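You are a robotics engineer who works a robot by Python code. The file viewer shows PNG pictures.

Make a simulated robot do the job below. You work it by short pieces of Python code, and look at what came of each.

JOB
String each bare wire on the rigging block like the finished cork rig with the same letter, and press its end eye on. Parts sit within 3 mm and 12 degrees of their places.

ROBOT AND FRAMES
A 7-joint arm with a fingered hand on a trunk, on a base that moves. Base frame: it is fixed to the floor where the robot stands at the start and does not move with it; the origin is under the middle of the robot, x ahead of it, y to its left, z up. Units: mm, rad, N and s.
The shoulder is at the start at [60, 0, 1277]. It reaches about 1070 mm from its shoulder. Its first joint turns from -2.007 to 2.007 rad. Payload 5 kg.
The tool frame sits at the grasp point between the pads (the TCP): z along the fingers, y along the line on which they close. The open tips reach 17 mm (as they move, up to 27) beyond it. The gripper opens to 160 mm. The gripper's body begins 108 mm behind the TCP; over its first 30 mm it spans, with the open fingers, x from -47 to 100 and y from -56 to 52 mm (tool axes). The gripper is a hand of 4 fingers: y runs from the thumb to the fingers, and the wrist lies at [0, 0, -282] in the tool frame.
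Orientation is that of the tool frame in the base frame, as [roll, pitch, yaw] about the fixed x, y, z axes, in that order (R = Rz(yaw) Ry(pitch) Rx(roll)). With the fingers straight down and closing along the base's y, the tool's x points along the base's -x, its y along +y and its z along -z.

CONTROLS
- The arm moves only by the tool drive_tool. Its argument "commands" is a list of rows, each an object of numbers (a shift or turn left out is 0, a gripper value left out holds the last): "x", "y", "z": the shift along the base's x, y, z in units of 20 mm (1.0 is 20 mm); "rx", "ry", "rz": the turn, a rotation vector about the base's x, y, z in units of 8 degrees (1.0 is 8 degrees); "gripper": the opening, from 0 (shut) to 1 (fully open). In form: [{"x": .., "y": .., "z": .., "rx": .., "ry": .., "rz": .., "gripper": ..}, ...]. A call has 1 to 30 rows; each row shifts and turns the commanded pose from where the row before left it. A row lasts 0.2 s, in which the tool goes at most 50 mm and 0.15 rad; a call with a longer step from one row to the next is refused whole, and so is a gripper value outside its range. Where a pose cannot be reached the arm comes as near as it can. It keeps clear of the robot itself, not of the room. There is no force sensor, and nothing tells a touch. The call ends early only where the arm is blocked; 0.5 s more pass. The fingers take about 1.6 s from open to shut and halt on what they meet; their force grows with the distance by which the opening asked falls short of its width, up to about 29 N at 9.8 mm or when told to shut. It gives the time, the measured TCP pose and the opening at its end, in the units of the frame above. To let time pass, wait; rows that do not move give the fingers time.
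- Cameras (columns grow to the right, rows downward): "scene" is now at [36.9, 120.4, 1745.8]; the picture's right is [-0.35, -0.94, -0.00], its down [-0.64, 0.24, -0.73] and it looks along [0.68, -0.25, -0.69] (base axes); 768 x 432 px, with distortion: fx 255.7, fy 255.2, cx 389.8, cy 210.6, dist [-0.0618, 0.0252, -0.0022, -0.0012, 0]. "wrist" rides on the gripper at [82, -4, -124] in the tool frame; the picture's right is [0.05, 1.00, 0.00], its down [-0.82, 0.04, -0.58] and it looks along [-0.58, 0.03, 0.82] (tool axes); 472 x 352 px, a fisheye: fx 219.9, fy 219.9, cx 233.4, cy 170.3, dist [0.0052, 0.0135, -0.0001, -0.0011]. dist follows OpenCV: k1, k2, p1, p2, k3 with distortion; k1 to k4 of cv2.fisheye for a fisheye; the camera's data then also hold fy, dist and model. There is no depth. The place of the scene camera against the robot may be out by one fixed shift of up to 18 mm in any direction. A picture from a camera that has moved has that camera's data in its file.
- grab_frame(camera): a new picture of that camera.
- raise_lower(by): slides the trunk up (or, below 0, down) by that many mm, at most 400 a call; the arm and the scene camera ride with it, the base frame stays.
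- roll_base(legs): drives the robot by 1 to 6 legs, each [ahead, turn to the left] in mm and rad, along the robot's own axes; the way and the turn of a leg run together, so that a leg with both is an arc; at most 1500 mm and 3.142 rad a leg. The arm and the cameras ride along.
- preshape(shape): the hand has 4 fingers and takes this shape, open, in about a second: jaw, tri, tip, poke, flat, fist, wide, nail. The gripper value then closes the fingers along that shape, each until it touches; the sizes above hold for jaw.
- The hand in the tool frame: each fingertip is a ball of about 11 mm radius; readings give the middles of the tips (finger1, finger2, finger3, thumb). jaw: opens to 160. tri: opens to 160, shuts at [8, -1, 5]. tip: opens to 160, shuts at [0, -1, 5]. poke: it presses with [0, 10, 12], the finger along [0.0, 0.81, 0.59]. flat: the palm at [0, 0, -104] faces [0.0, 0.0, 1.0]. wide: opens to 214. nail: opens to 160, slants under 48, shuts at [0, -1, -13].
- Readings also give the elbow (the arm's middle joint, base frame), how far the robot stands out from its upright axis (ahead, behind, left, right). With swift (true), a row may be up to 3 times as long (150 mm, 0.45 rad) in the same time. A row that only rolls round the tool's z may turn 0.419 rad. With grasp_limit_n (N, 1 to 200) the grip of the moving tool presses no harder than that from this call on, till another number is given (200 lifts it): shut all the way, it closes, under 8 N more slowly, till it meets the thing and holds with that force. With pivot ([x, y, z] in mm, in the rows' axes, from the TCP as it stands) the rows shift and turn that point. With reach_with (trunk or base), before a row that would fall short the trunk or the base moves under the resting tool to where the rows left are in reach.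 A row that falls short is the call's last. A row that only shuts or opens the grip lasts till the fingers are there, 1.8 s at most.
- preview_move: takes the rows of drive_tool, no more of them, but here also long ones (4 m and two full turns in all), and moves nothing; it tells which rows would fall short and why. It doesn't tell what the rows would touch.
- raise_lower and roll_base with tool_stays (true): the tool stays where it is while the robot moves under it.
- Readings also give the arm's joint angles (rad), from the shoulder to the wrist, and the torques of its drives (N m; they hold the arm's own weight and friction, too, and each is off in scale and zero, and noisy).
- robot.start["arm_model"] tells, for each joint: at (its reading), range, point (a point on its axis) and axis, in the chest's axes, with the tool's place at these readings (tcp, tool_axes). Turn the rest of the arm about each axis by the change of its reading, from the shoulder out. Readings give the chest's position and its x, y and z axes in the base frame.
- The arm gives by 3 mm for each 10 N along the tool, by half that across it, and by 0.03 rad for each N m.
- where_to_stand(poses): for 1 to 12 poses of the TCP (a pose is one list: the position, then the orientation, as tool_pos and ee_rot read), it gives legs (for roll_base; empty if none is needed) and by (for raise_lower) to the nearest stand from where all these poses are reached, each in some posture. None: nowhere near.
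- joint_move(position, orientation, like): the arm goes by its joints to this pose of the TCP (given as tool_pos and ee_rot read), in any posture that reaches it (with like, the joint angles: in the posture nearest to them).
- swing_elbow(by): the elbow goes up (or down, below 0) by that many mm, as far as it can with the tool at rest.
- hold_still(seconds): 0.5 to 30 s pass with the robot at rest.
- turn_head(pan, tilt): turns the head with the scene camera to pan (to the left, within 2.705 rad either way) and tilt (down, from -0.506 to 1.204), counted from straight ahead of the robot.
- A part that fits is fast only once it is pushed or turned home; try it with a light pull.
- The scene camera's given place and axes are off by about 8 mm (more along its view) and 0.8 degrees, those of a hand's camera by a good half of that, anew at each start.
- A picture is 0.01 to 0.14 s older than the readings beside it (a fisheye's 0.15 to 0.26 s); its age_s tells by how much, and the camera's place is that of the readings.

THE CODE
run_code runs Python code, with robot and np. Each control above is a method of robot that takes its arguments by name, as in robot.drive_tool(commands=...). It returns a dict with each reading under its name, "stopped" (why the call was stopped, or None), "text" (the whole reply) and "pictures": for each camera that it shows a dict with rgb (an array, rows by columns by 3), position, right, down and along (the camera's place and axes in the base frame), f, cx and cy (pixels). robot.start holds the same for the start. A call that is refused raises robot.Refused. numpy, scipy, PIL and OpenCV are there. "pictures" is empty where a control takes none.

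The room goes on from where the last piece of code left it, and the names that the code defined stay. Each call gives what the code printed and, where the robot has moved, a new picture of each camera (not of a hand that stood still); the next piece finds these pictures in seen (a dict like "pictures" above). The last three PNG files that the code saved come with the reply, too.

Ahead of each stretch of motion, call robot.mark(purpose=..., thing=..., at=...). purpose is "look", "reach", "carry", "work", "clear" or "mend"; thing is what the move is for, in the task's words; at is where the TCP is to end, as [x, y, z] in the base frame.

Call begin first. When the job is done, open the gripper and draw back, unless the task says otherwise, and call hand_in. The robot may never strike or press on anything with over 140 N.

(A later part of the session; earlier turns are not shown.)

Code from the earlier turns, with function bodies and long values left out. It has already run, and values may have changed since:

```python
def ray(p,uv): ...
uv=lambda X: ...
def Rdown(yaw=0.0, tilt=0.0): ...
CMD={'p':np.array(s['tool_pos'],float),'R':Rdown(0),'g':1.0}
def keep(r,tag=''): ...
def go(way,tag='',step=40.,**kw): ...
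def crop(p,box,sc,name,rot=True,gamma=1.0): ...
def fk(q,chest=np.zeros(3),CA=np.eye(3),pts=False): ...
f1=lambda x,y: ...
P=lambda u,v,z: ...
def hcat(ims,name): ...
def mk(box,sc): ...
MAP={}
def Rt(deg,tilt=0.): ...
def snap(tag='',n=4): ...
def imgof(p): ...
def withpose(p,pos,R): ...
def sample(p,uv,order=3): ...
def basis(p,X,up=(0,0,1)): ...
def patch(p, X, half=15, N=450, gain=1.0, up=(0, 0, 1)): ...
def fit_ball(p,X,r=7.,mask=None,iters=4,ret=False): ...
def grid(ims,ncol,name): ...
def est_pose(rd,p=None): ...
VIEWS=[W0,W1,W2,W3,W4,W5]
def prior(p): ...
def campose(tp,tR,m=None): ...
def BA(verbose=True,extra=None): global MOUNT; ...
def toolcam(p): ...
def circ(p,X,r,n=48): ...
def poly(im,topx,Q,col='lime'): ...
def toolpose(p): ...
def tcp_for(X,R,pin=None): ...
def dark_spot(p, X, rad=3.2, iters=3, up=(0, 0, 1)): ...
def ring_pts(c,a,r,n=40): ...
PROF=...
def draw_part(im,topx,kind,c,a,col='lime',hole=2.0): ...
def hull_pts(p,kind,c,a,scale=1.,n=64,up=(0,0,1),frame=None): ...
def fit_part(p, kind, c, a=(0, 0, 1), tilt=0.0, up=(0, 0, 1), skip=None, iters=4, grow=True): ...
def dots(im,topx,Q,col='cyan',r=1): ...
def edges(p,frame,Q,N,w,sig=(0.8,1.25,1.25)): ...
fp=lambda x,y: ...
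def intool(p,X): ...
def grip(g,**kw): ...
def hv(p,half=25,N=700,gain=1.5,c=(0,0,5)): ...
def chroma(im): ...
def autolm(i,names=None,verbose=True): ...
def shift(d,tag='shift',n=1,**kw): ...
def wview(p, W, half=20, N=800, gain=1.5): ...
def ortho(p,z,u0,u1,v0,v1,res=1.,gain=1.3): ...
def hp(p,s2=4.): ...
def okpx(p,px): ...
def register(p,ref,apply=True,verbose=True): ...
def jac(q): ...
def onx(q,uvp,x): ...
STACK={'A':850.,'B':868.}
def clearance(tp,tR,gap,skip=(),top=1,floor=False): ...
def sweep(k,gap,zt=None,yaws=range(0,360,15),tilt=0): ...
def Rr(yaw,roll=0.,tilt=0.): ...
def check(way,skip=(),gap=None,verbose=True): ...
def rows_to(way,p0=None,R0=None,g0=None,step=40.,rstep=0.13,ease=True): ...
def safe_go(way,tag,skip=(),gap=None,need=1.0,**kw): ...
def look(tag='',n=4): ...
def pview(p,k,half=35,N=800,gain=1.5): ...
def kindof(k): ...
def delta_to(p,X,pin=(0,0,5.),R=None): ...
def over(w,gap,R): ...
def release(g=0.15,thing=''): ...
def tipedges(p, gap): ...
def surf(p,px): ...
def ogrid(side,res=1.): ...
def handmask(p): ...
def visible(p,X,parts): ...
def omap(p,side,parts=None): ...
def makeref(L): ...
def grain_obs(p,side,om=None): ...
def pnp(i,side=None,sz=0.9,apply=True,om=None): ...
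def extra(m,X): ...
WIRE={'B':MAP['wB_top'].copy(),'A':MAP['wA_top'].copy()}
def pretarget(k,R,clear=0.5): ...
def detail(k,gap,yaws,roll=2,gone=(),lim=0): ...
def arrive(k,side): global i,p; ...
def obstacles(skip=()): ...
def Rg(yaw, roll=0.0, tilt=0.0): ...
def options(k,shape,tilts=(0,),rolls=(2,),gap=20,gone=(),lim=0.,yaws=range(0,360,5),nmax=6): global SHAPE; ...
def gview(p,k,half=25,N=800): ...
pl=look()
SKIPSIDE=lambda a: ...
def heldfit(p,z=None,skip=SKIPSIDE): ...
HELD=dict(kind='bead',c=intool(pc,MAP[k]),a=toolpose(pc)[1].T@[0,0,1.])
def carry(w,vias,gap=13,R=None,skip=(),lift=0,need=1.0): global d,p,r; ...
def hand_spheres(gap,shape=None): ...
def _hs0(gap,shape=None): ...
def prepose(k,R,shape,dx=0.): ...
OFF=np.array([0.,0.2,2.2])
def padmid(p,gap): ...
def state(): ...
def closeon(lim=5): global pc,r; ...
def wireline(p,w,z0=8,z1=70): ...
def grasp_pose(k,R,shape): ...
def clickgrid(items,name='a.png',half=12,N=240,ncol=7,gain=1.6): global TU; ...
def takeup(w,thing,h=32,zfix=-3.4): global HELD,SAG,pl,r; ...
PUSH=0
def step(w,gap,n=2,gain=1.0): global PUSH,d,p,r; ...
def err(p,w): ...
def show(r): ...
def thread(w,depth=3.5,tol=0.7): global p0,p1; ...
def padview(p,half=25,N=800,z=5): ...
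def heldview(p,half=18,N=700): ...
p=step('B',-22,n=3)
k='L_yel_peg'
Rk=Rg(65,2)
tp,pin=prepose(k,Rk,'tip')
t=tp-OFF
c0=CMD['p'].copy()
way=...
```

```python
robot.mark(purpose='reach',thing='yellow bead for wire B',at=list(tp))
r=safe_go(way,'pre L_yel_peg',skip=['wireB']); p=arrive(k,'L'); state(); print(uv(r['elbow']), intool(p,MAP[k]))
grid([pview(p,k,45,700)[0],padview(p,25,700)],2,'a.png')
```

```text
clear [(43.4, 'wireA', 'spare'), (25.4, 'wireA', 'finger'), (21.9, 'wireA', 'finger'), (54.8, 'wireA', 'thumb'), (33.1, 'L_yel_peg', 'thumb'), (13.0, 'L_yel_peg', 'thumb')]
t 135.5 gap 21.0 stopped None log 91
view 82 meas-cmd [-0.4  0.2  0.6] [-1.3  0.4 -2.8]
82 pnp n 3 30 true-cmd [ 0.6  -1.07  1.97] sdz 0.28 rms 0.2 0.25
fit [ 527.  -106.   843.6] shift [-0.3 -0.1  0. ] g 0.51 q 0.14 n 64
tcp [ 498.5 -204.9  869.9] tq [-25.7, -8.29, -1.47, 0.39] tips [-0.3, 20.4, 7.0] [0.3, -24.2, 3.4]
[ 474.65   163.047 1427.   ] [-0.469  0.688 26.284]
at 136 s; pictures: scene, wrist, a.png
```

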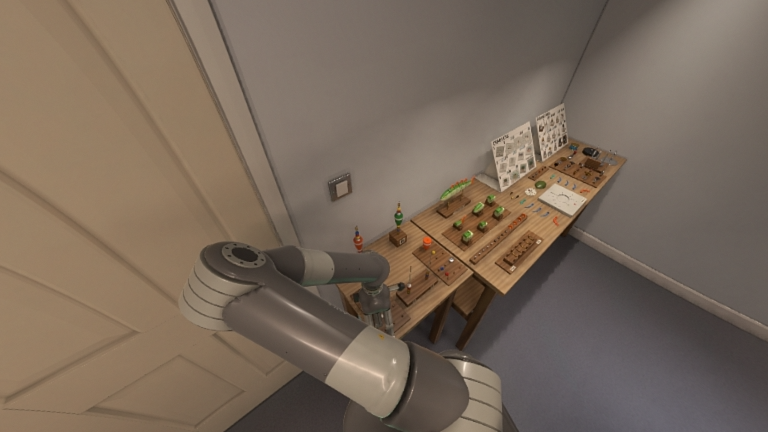

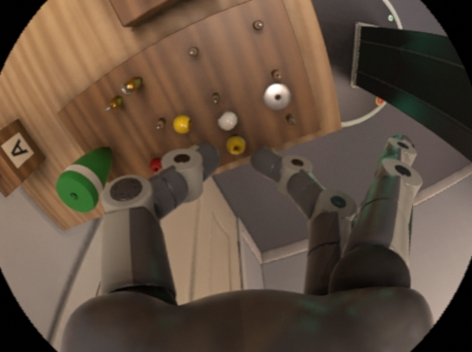

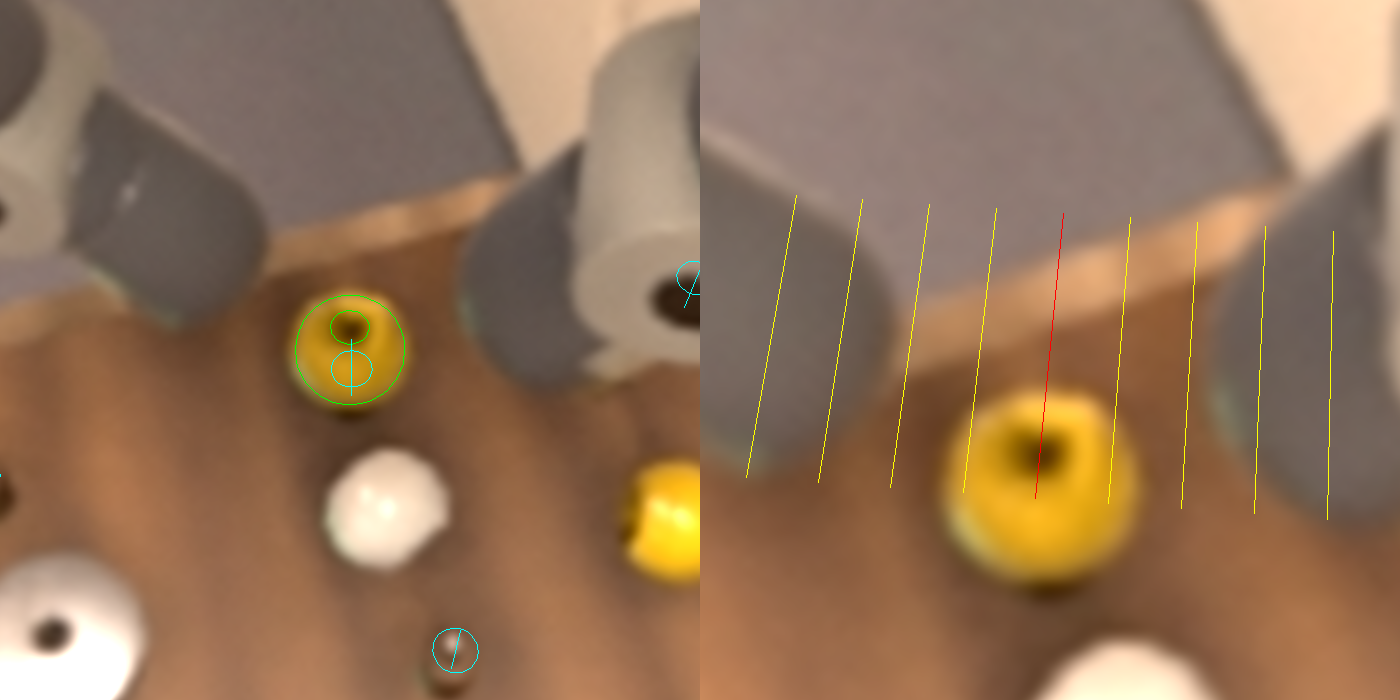

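```python
d=delta_to(p,MAP[k],[0,-0.7,5.3])
r=go([(CMD['p']+d,None,None,7.5)],'down'); p=arrive(k,'L'); state(); print(intool(p,MAP[k]))
grid([padview(p,25,700),gview(p,k,25,700)[0]],2,'a.png')
```

```text
part in tool [-0.47  0.69 26.28] move [ -1.45   1.57 -20.93]
t 136.6 gap 20.9 stopped None log 92
view 83 meas-cmd [1.1 0.1 1.1] [-1.3 -3.4 -3.6]
83 pnp n 3 27 true-cmd [ 2.21 -1.49  2.69] sdz 0.29 rms 0.2 0.21
fit [ 527.  -106.1  843.6] shift [-0.1 -0.1  0. ] g 0.41 q 0.21 n 64
tcp [ 498.7 -203.8  849.7] tq [-23.95, -7.28, -0.32, 0.07] tips [-0.3, 20.4, 7.0] [0.3, -24.2, 3.4]
[0.725 0.881 6.062]
centre px [337. 366.]
at 137 s; pictures: scene, wrist, a.png
```

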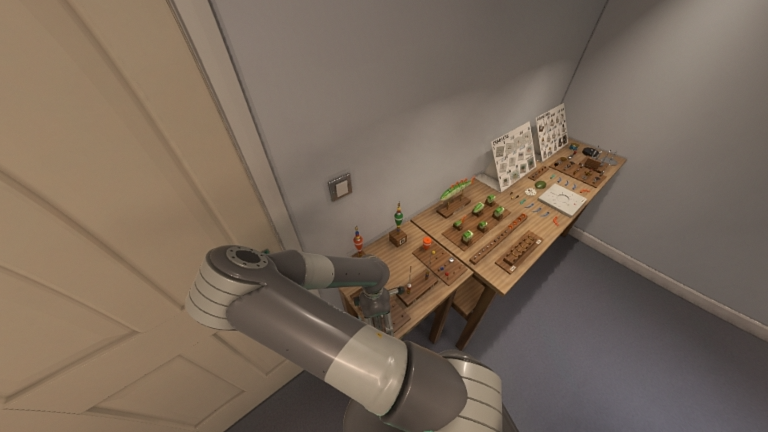

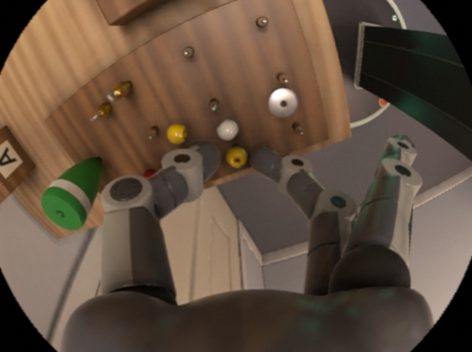

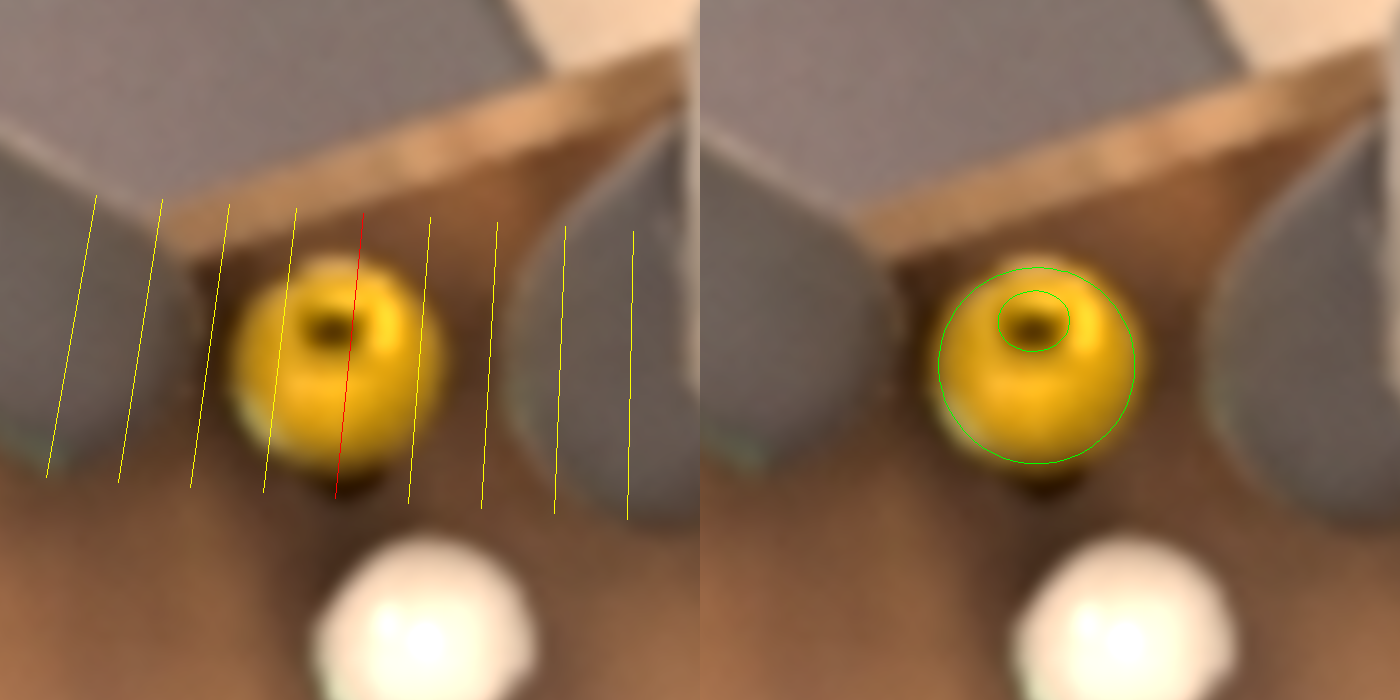

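```python
t=CMD['p']+CMD['R']@[0.7,1.1,0]+[0,0,-1.0]
r=go([(t,None,None,5),(t,None,0.0,5)],'grip',grasp_limit_n=7)
pc=look(); autolm(len(VIEWS)-1,names=['L_white_side','L_yel_side'],verbose=False); pnp(len(VIEWS)-1,'L',sz=2); p=pc; state(); print(intool(p,MAP[k]))
grid([padview(p,25,700),gview(p,k,25,700)[0]],2,'a.png')
```

```text
t 138.1 gap 11.4 stopped None log 93
view 84 meas-cmd [0.4 0.8 2.1] [-1.4 -3.3 -3.2]
84 pnp n 2 23 true-cmd [ 0.97 -1.44  3.49] sdz 0.33 rms 0.23 0.2
tcp [ 496.1 -203.7  849.5] tq [-24.77, -7.14, -0.77, 0.02] tips [0.6, 13.7, 7.2] [0.2, -19.4, 3.9]
[-0.656 -1.238  5.84 ]
centre px [368. 350.]
at 138 s; pictures: scene, wrist, a.png
```

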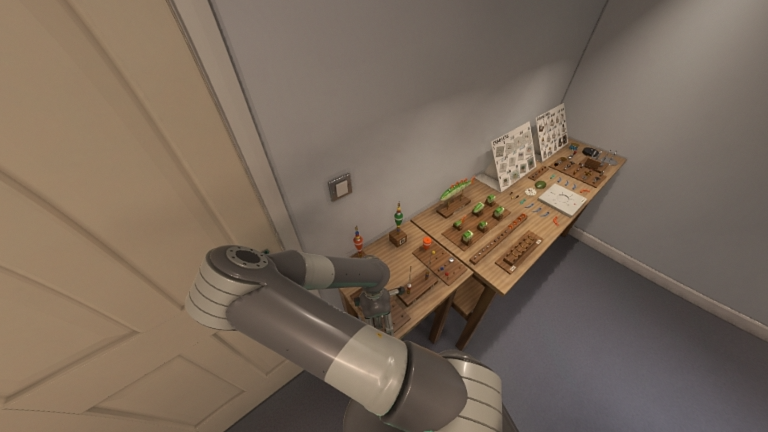

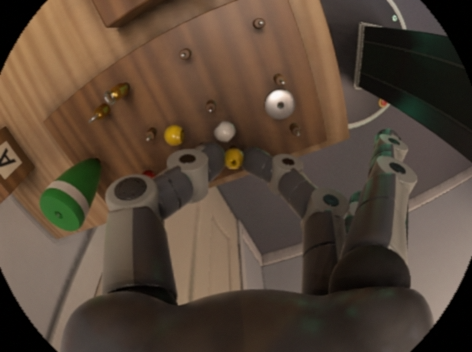

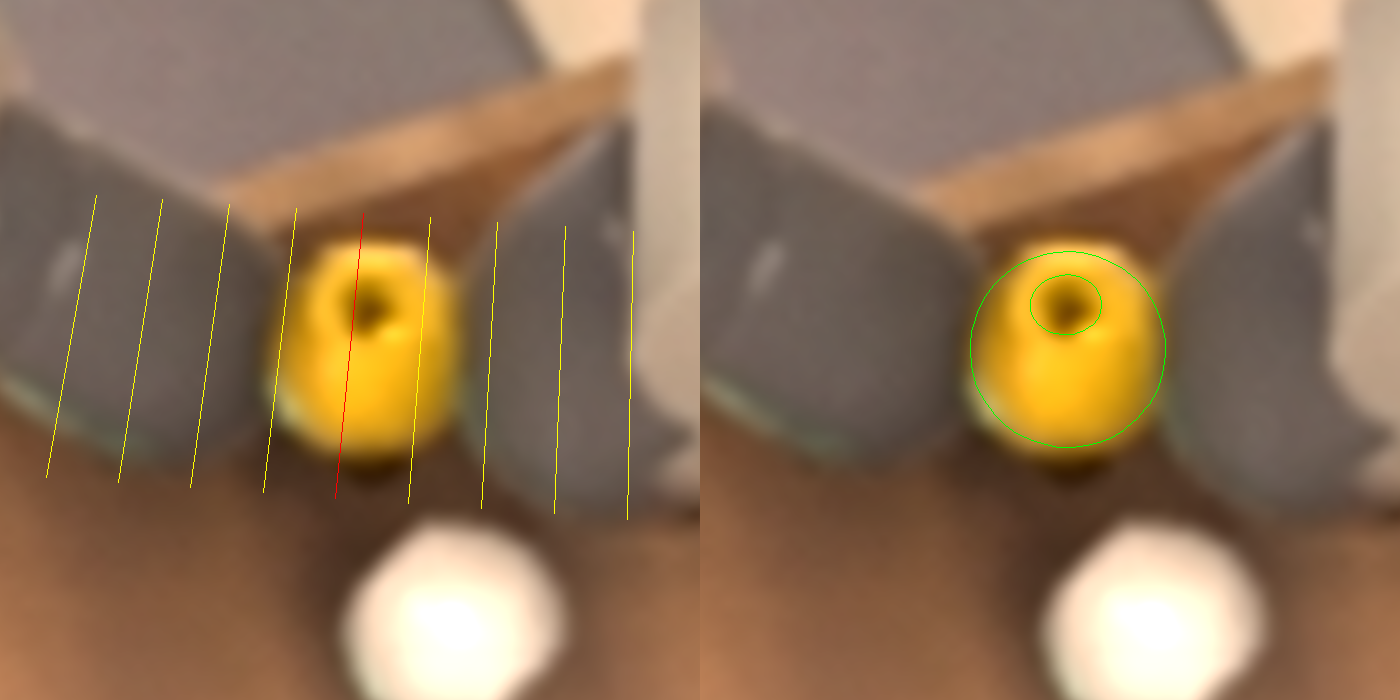

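```python
takeup('B','yellow bead for wire B',zfix=None); c=heldfit(pl); print(r['fingertips']); heldview(pl,15,600)[0].save('a.png')
```

```text
{'kind': 'bead', 'c': array([-0.656, -1.238,  5.84 ]), 'a': array([-0.   ,  0.029, -1.   ])}
t 139.4 gap 10.5 stopped None log 94
view 85 meas-cmd [-0.5  0.7  1.5] [-0.4 -0.3 -3.8]
held fit [-0.5  -0.75  5.84] g 0.68 q 0.10 n 34
[[29.5, 101.4, 1.2], [0.6, 13.7, 7.2], [-29.8, 97.8, 3.4], [0.2, -19.4, 3.9]]
at 139 s; pictures: scene, wrist, a.png
```

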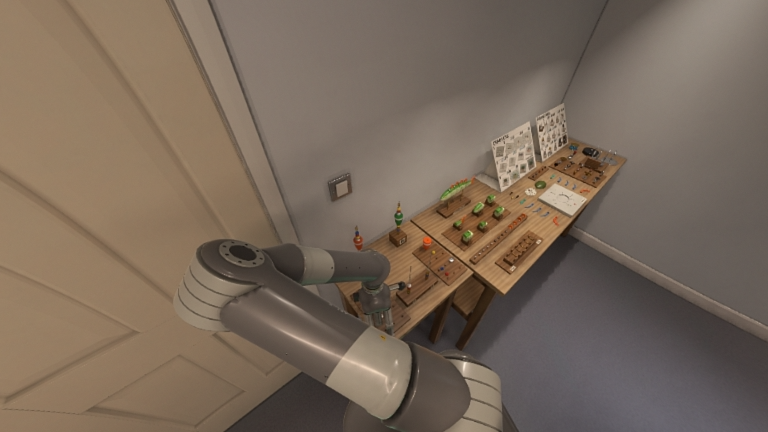

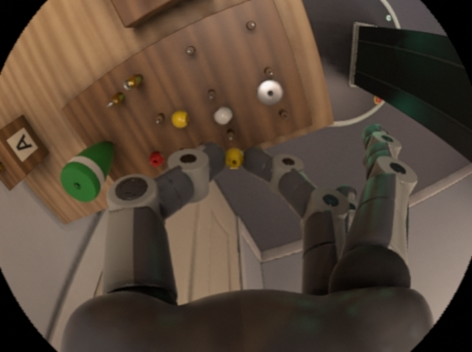

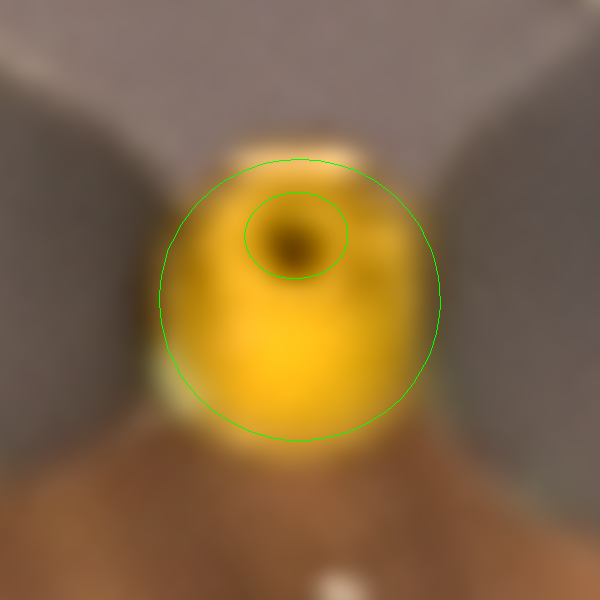

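```python
HELD['c']=np.array([-0.5,-0.85,5.84]); RB=Rg(45,1.7)
carry('B',[(P(530,-125,985),Rg(60,2),0,40),(P(538,-190,1058),Rg(55,2),0,45),(P(538,-290,1068),Rg(48,2),0,42)],R=RB)
grid([wview(p,WIRE['B'],22,700)[0],heldview(p)[0]],2,'a.png'); heldfit(p)
```

```text
clear [(21.2, 'L10', 'thumb'), (56.5, 'wireA', 'thumb'), (22.6, 'wireA', 'finger'), (22.8, 'wireB', 'thumb'), (12.6, 'wireB', 'thumb')]
t 142.7 gap 10.4 stopped None log 95
view 86 meas-cmd [-0.3  1.  -0.7] [-2.1 -2.4  3.6]
reg n 8968 corr 0.99 true-cmd [ 0.176 -0.004  0.311] [-0.001 -0.003  0.002]
wire-bore [ -0.21   0.21 -11.11] tool [ 0.07 -0.01 11.12]
gap 11.11 goal px [350. 420.]
held fit [-0.93 -0.79  5.84] g 0.24 q 0.17 n 32
at 143 s; pictures: scene, wrist, a.png
```

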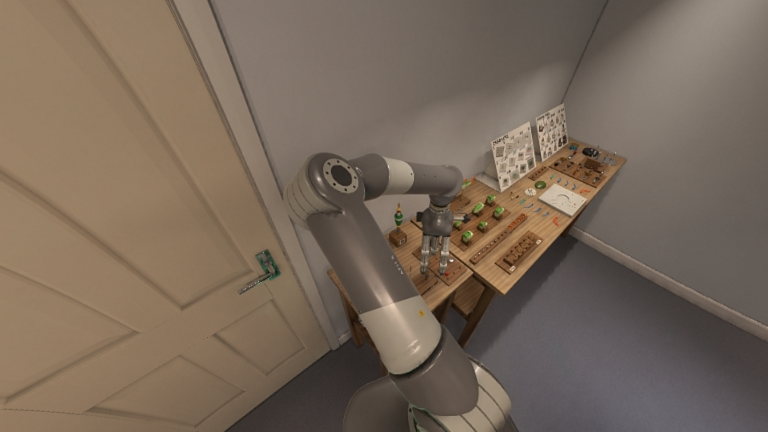

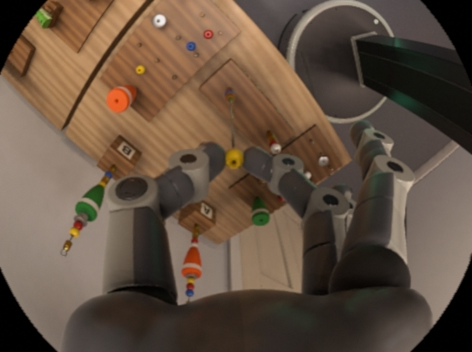

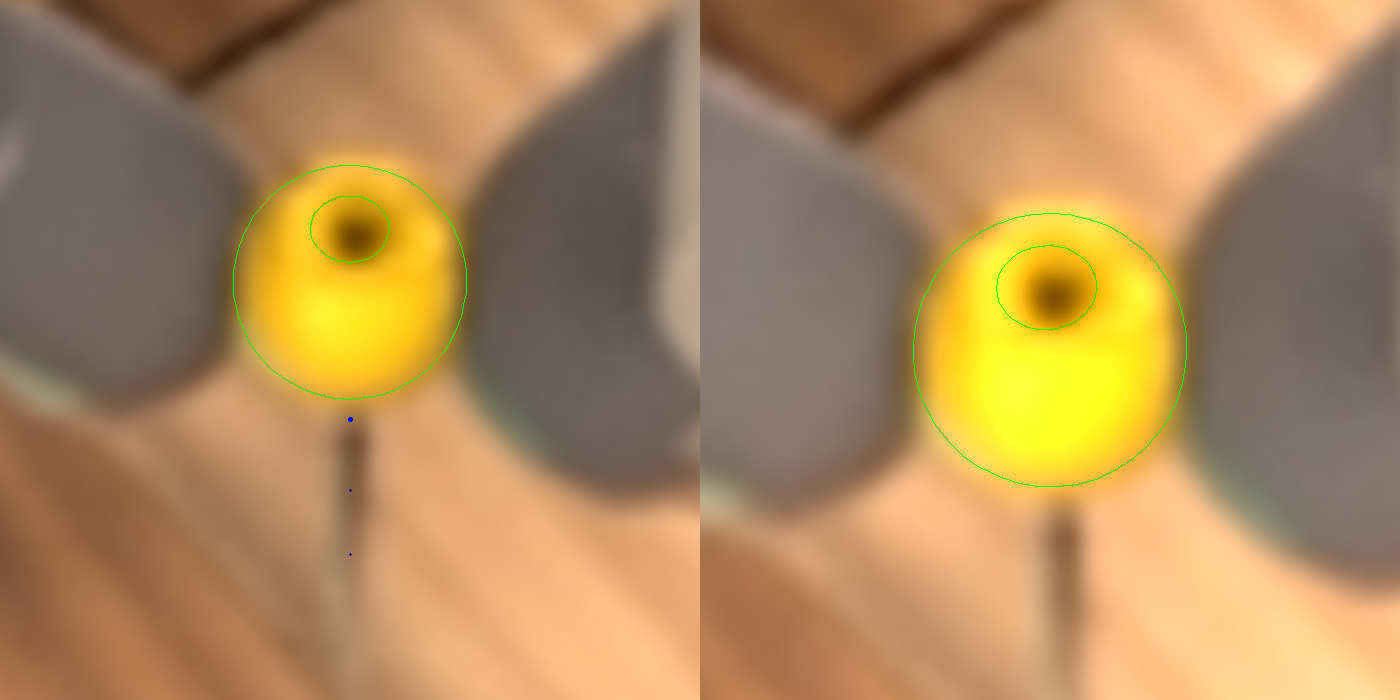

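```python
HELD['a']=np.array([0,0.0,-1.]); d=err(p,'B'); thread('B')
```

```text
wire-bore [ -0.11   0.07 -11.12] tool [ 0.07 -0.18 11.11]
t 143.3 gap 10.4 stopped None log 96
view 87 meas-cmd [-0.6 -0.2 -0.1] [-3.4 -1.   3.4]
wire-bore [ 0.37  0.02 -5.28] tool [-0.31 -0.33  5.28]
push change 0.2 N
t 143.9 gap 10.4 stopped None log 97
view 88 meas-cmd [-0.4  0.6 -0.4] [-2.9 -2.2  2.8]
wire-bore [ 0.52 -0.04 -1.27] tool [-0.4  -0.36  1.26]
push change 2.5 N
t 144.8 gap 11.4 stopped None log 98
view 89 meas-cmd [-0.3  0.8  0.1] [-3.  -1.6  2.5]
wire-bore [-0.95 -0.63  4.16] tool [ 1.14  0.13 -4.16]
push change -0.5 N
gap 1.27 goal px [218. 214.]
gap -4.16 goal px [218. 175.]
at 145 s; pictures: scene, wrist, a.png
```

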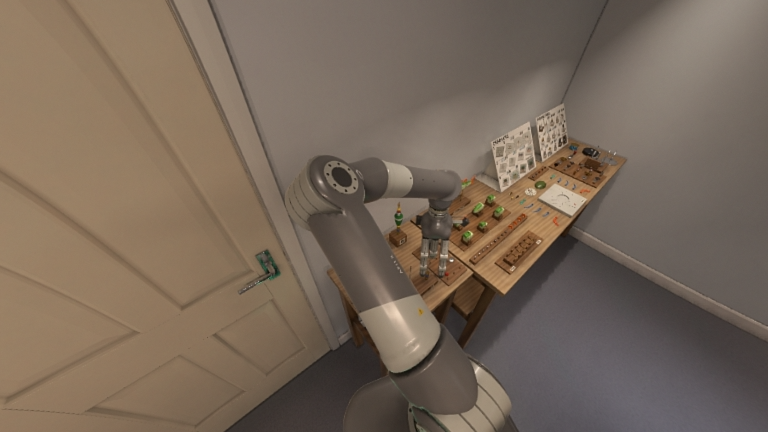

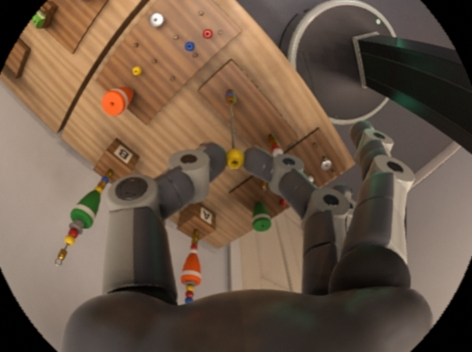

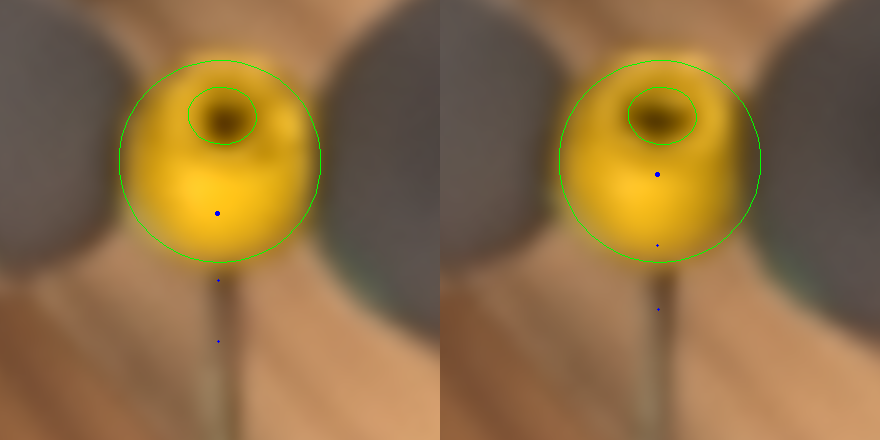

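```python
p=step('B',-9,n=2,gain=0.7); im1=wview(p,WIRE['B'],18,600)[0]
if PUSH<5:
    p=step('B',-18.5,n=2,gain=0.7)
grid([im1,wview(p,WIRE['B'],18,600)[0]],2,'a.png')
```

```text
t 145.5 gap 11.4 stopped None log 99
view 90 meas-cmd [0.2 1.1 0.7] [-2.8 -1.9  3.5]
wire-bore [-0.72 -0.13  8.91] tool [ 0.66  0.53 -8.9 ]
push change -0.2 N
gap -8.91 goal px [297. 201.]
t 146.3 gap 11.3 stopped None log 100
view 91 meas-cmd [0.2 1.4 0.2] [-3.  -2.8  3.5]
wire-bore [-0.39 -0.32 17.77] tool [  0.5    0.39 -17.77]
push change 2.2 N
gap -17.77 goal px [297. 112.]
at 146 s; pictures: scene, wrist, a.png
```

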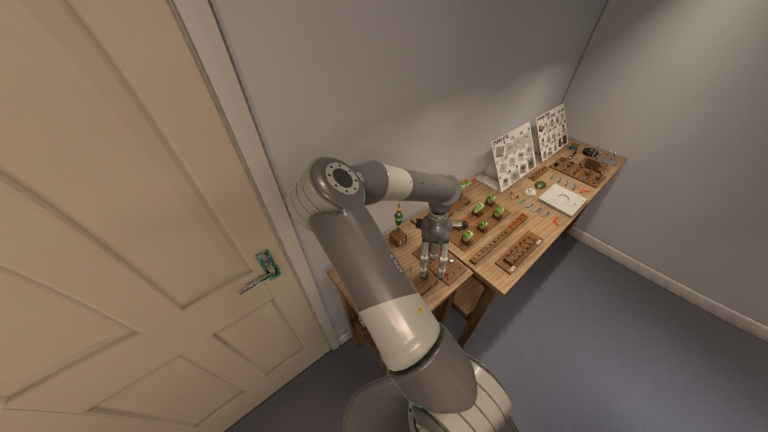

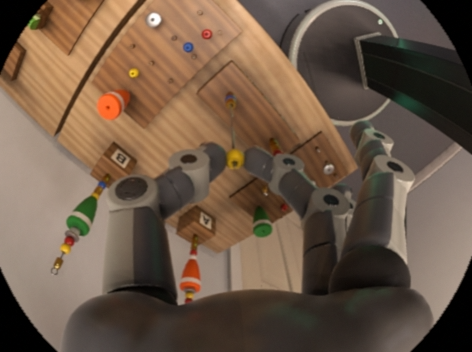

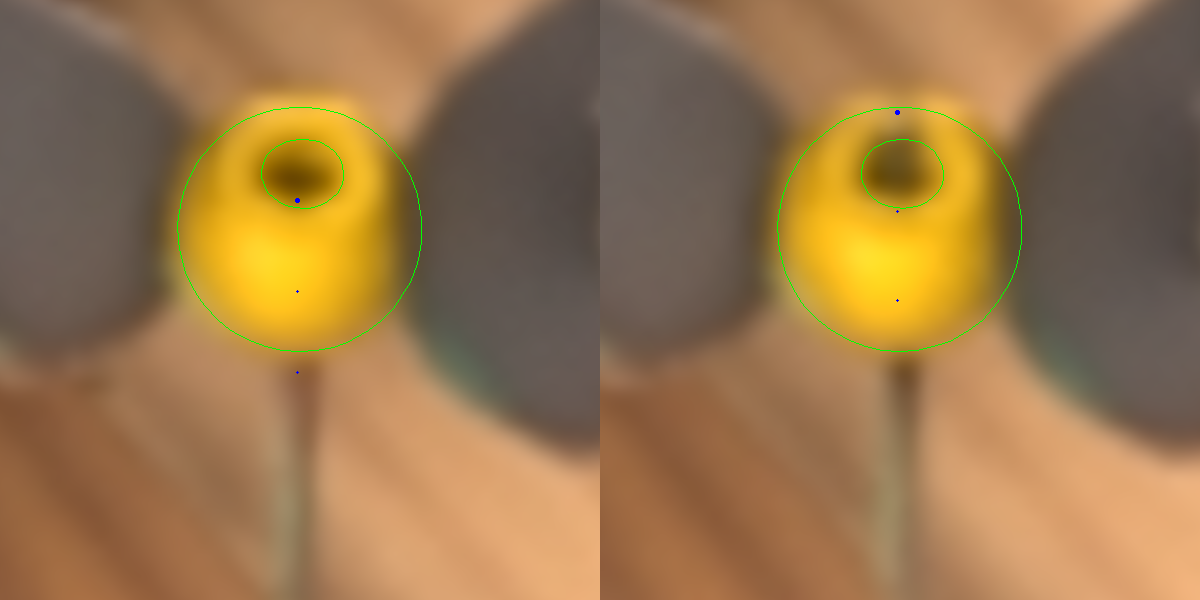

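```python
release(0.14,'yellow bead on wire B'); STACK['B']=905
PROF['cork']=[(-29,5.5),(-24,8.5),(-16,12),(-8,14.7),(0,16.7),(8,18.2),(16,19),(22,18.6),(26,17),(28,14.5),(29,11)]
CK={'L_cork':MAP['L_cork']-[0,0,29],'R_cork':MAP['R_cork']-[0,0,29]}
ims=[]
for j in (2,60,64,70,82,85):
    im,topx,touv=patch(VIEWS[j],CK['L_cork'],45,500,1.6); draw_part(im,topx,'cork',CK['L_cork'],[0,0,1],col='red',hole=3.5); ims.append(im)
grid(ims,3,'a.png')
```

```text
t 147.6 gap 22.0 stopped None [-0.3, 20.9, 6.6] [-0.1, -23.7, 4.4]
at 148 s; pictures: scene, wrist, a.png
```

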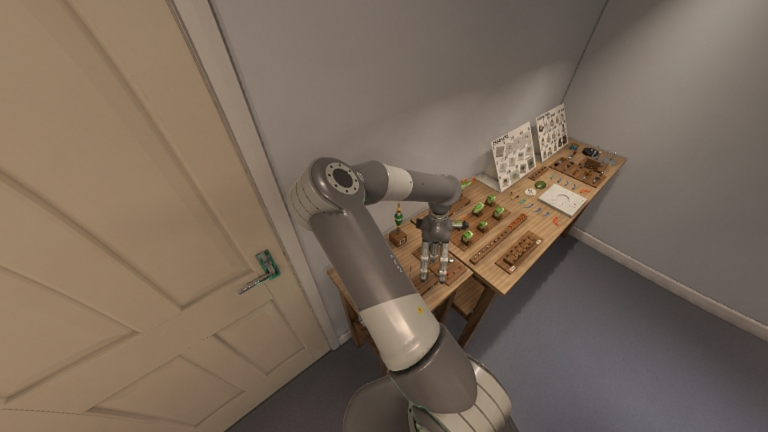

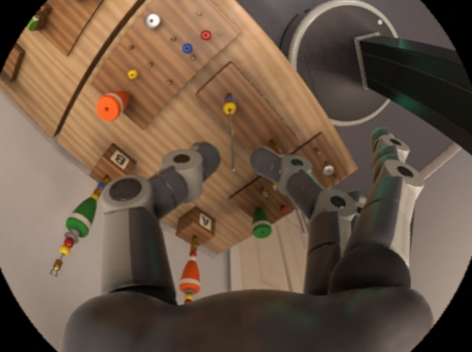

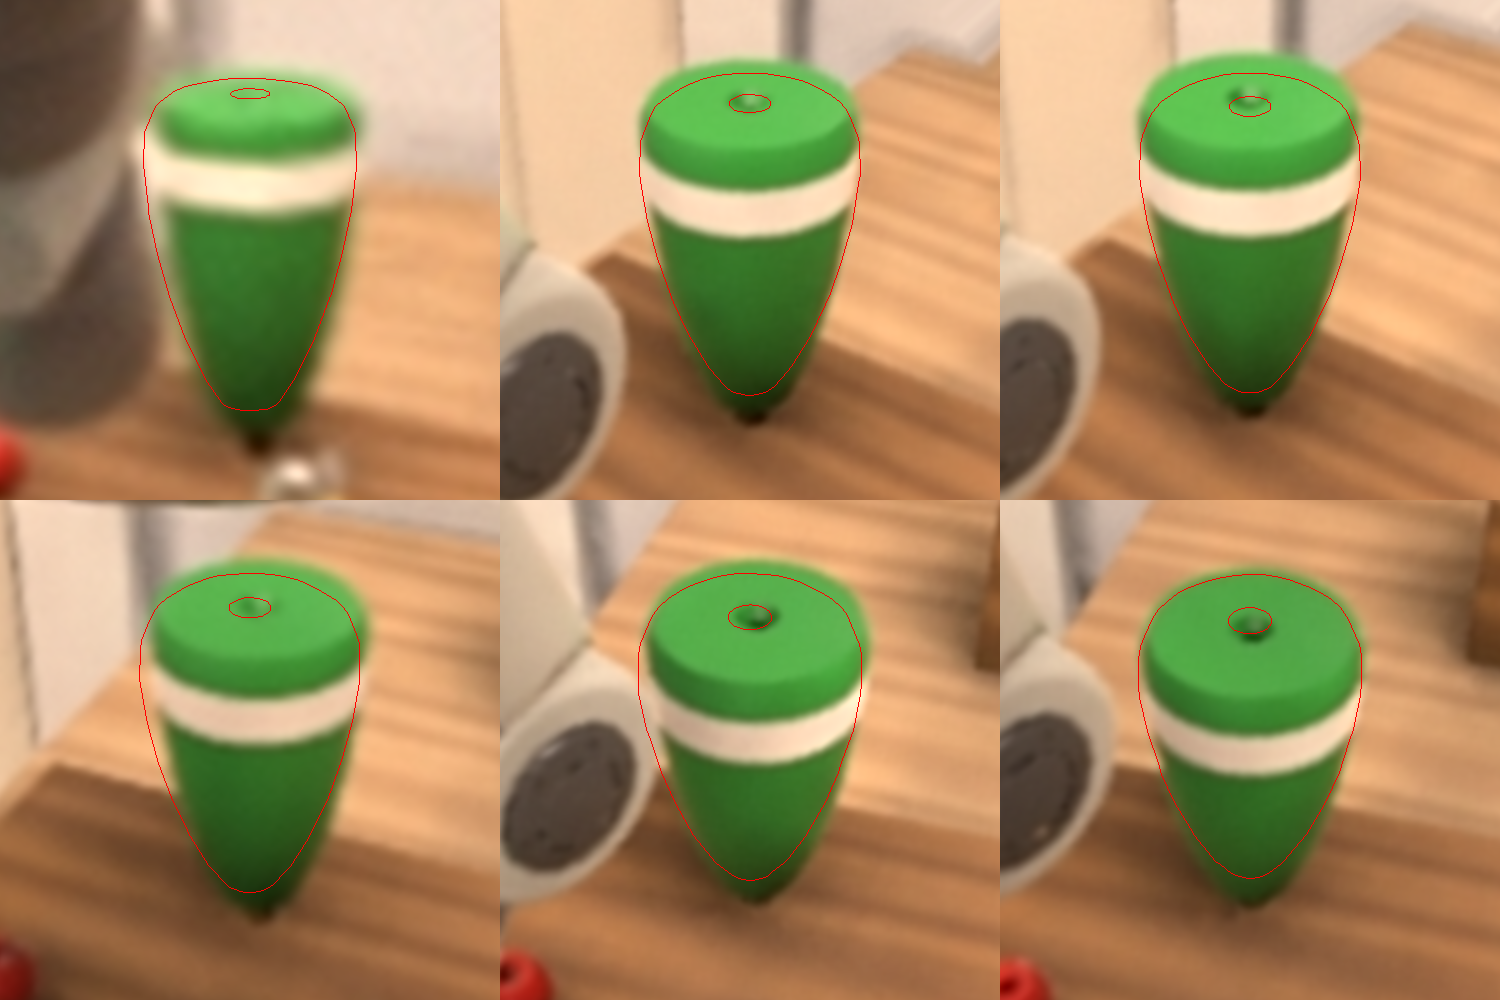

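```python
def corkprof(x):
    L=x[0]; h=L/2; fr=[0,.04,.12,.25,.45,.65,.82,.93,.98,1.0]
    return [(-h+f*L,rr) for f,rr in zip(fr,x[1:])]
def fit_cork(views,c0,x0,fixprof=False,iters=5):
    x=np.array(x0,float); c=np.array(c0,float); off=np.zeros((len(views),2))
    for it in range(iters):
        A=[];b=[];W=[]; n=3+len(x)+2*len(views)
        for vi,j in enumerate(views):
            pp=VIEWS[j]; PROF['cork']=corkprof(x); fr=basis(pp,c,(0,0,1)); d_,D,e1,e2=fr
            Q,N,h=hull_pts(pp,'cork',c,np.array([0,0,1.]),frame=fr); Q=Q+off[vi]
            e,con=edges(pp,fr,Q,N,3.5 if it<2 else 2.2); J=np.zeros((len(N),n))
            for a_ in range(3): J[:,a_]=(hull_pts(pp,'cork',c+np.eye(3)[a_]*.2,np.array([0,0,1.]),frame=fr)[2]-h)/.2
            for a_ in range(len(x)):
                PROF['cork']=corkprof(x+np.eye(len(x))[a_]*.2); J[:,3+a_]=(hull_pts(pp,'cork',c,np.array([0,0,1.]),frame=fr)[2]-h)/.2
            J[:,3+len(x)+2*vi:5+len(x)+2*vi]=N; A.append(J); b.append(e); W.append(np.clip((con-3)/20,0,1))
        A=np.vstack(A); b=np.concatenate(b); W0=np.concatenate(W); Wt=W0.copy()
        pri=np.r_[[.01]*3,[100 if fixprof else .1],[100 if fixprof else .5]*(len(x)-1),[3]*2*len(views)]; x00=np.r_[0,0,0,np.array(x0)-x,-off.ravel()]
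        for q_ in range(8):
            s=np.linalg.lstsq(np.vstack([A*Wt[:,None],np.diag(pri)]),np.r_[b*Wt,pri*x00],rcond=None)[0]; res=b-A@s; Wt=W0/np.sqrt(1+(res/.3)**2)
        c+=s[:3]; x+=s[3:3+len(x)]; off+=s[3+len(x):].reshape(-1,2)
    PROF['cork']=corkprof(x); print('centre',uv(c).round(2),'x',x.round(1),'med',np.median(np.abs(res[W0>.3])).round(2)); print(off.round(1).tolist())
    return c,x
XC=[62,4.5,6.5,9.5,12.8,15.8,17.8,18.6,18.6,17.5,15]
cL,XC=fit_cork([60,61,62,64,70,72,74,76,82,83,85],MAP['L_cork']-[0,0,31],XC)
ims=[]
for j in (2,60,64,70,82,85):
    im,topx,touv=patch(VIEWS[j],cL,45,500,1.6); draw_part(im,topx,'cork',cL,[0,0,1],col='red',hole=3.5); ims.append(im)
grid(ims,3,'a.png')
```

```text
centre [ 642.46 -143.66  865.54] x [67.4  4.1  6.   8.5 11.6 14.7 16.8 18.2 18.2 16.9 14.4] med 0.18
[[-0.2, -0.0], [-0.1, -0.1], [0.2, -0.2], [-0.2, 0.2], [0.3, -0.0], [0.3, 0.0], [0.2, -0.1], [-0.1, 0.4], [-0.0, 0.0], [-0.1, -0.0], [-0.1, -0.2]]
at 148 s; pictures: a.png
```

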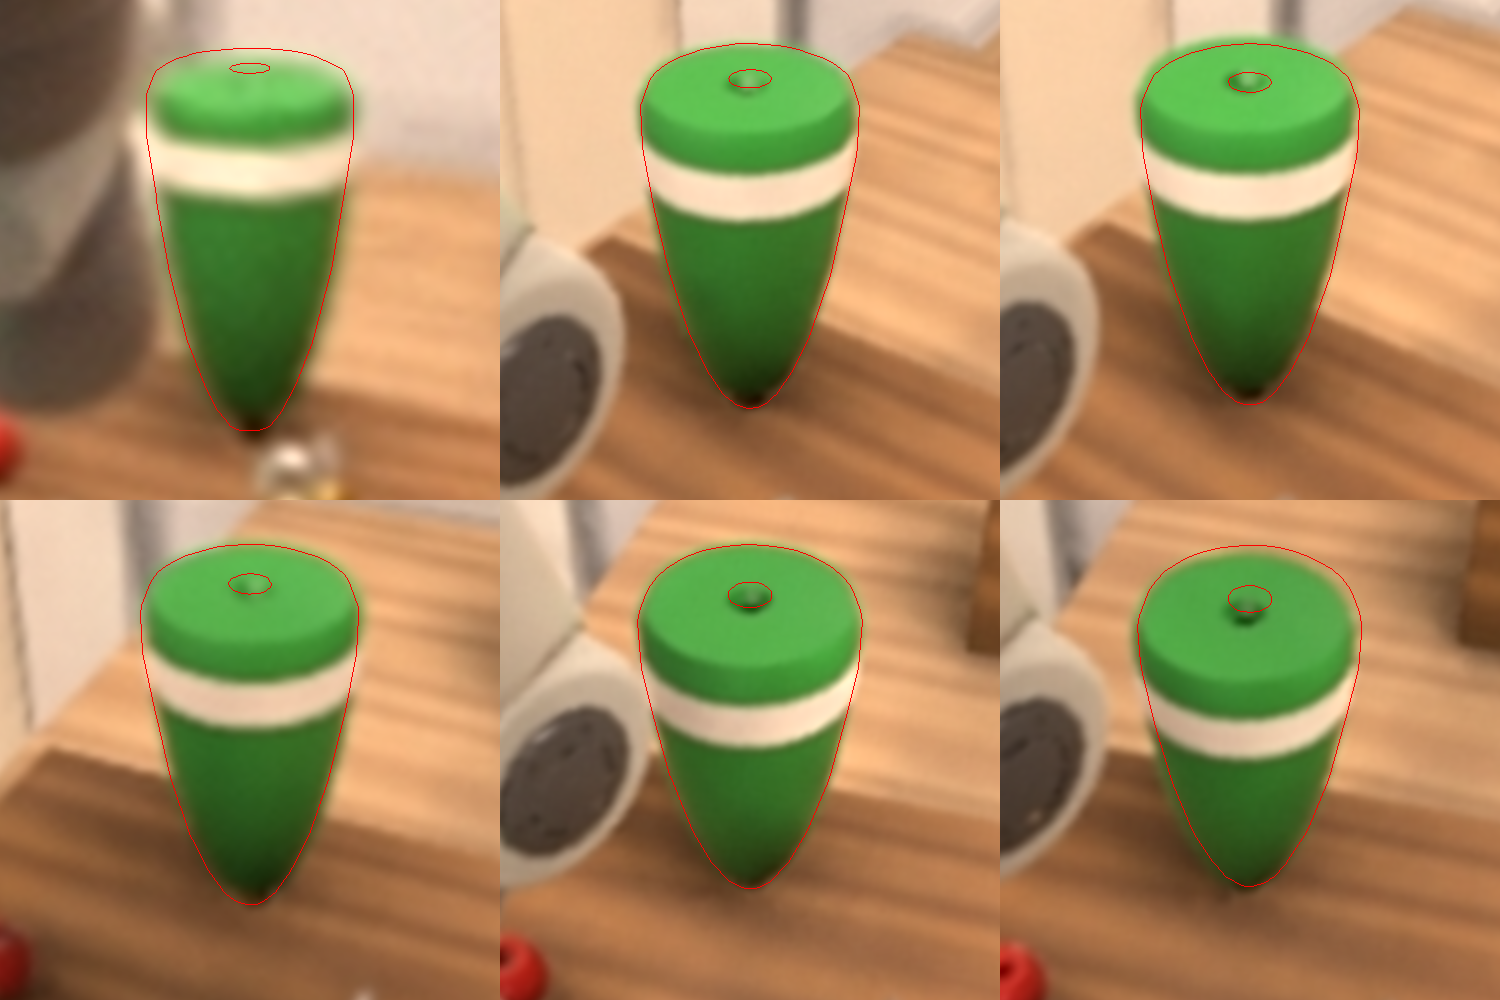

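```python
for j in (64,76,85): autolm(j,verbose=False); pnp(j,'L')
XC=[62,5.0,7.0,9.6,12.6,15.3,17.2,18.2,18.3,17.7,16]
cL,_=fit_cork([60,61,62,64,70,72,74,76,82,83,85],cL+[0,0,1.5],XC,fixprof=True)
ims=[]
for j in (2,60,64,70,82,85):
    im,topx,touv=patch(VIEWS[j],cL,45,500,1.6); draw_part(im,topx,'cork',cL,[0,0,1],col='red',hole=3.5); ims.append(im)
grid(ims,3,'a.png')
```

```text
64 pnp n 0 39 true-cmd [1.1  0.71 0.74] sdz 0.31 rms None 0.18
76 pnp n 2 21 true-cmd [ 0.13 -0.07  1.35] sdz 0.30 rms 0.22 0.2
85 pnp n 3 30 true-cmd [ 0.14 -0.73  3.36] sdz 0.30 rms 0.25 0.21
centre [ 640.58 -144.69  868.09] x [62.   5.   7.   9.6 12.6 15.3 17.2 18.2 18.3 17.7 16. ] med 0.29
[[-0.0, -0.0], [0.0, -0.1], [0.1, -0.1], [-0.1, -0.0], [0.0, 0.1], [0.1, -0.0], [0.0, -0.1], [0.1, 0.0], [-0.1, 0.1], [-0.1, 0.1], [-0.1, -0.0]]
at 148 s; pictures: a.png
```

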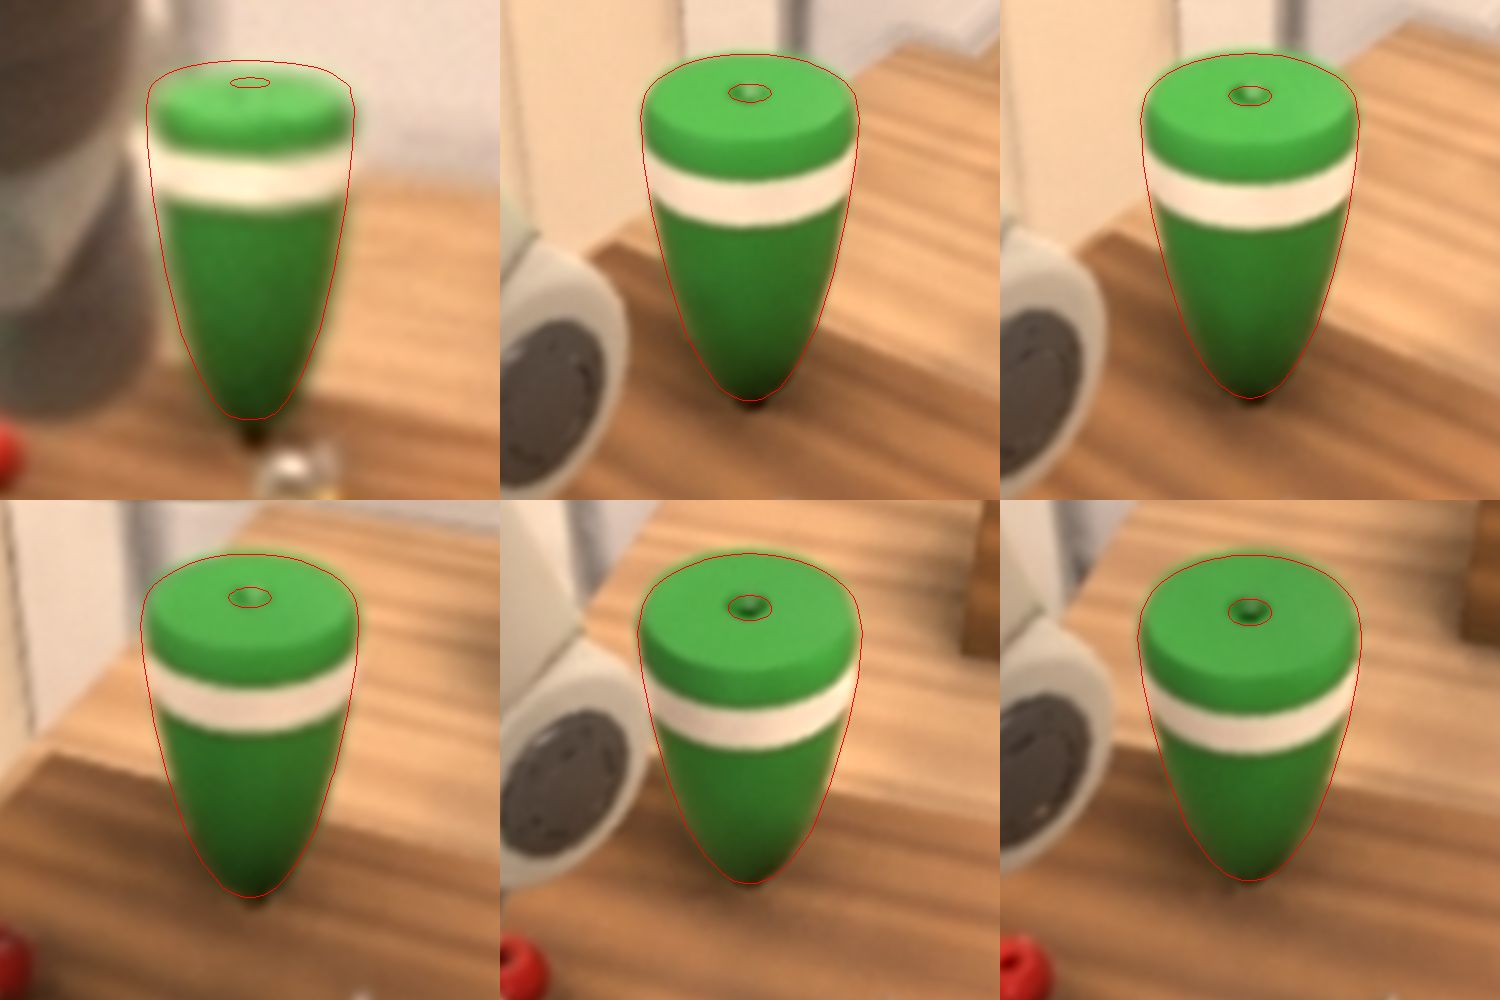

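```python
_okpx0=okpx
def okpx(p,px):
    m=_okpx0(p,px)
    if p.get('mask'):
        q=toolcam(p); d=ray(q,px).reshape(-1,3); o=q['position']
        for X,rr in p['mask']:
            e=np.array(X)-o; D=np.linalg.norm(e); m&=(d@e/D)<np.cos(rr/D+3/220)
    return m
def corkmask(gap=37): return [(s[:3],s[3]+2) for s in hand_spheres(gap) if s[4]<2][::2]+[(HELD['c']+HELD['a']*z,r+3) for z,r in PROF['cork']]
k='L_cork'; MAP[k]=cL+[0,0,31]; CK[k]=cL.copy(); SAG=False
Rk=Rg(45,1.5); pin=np.array([0,-0.7,5.]); G=CK[k]+[0,0,18]; t=tcp_for(G,Rk,pin)
robot.mark(purpose='reach',thing='green cork',at=list(t))
c0=CMD['p'].copy()
way=[(c0+[0,0,24],None,None,12),(P(575,-335,1056),Rk,0.2,30),(P(625,-220,1020),Rk,0.3,45),(t+[0,0,70],Rk,0.33,42),(t+[0,0,32],Rk,0.33,19)]
r=safe_go(way,'pre cork',skip=['wireB']); p=arrive(k,'L'); state()
o=fit_part(p,'cork',CK[k],grow=False); print(uv(o['c']),o['q'],o['n'])
im,topx,touv=patch(p,CK[k],45,700,1.6); draw_part(im,topx,'cork',CK[k],[0,0,1],col='red',hole=3.5)
def padview(p,half=25,N=800,z=5):
    q,im,topx,touv=hv(p,half,N,1.8,c=(0,0,z))
    for y in range(-int(half//5)*5+5,int(half),5): poly(im,topx,[[-12,y,z],[12,y,z]],'yellow' if y else 'red')
    return im
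grid([im,padview(p,40,700)],2,'a.png')
```

```text
clear [(43.9, 'wireA', 'spare'), (46.3, 'wireA', 'spare'), (29.1, 'wireA', 'finger'), (48.0, 'eyeA', 'thumb'), (18.6, 'L_cork', 'thumb')]
t 150.5 gap 51.4 stopped None log 102
view 92 meas-cmd [-1.6  2.4  0.1] [-0.1  0.6  3.9]
92 pnp n 3 31 true-cmd [-0.95  1.15  2.19] sdz 0.36 rms 0.36 0.48
tcp [ 600.4 -261.7  923.1] tq [-28.84, -10.68, -2.77, 0.3] tips [0.0, 37.4, 6.9] [-0.5, -39.2, 4.0]
[ 642.223 -144.788  868.52 ] 0.328418541260256 64
at 150 s; pictures: scene, wrist, a.png
```

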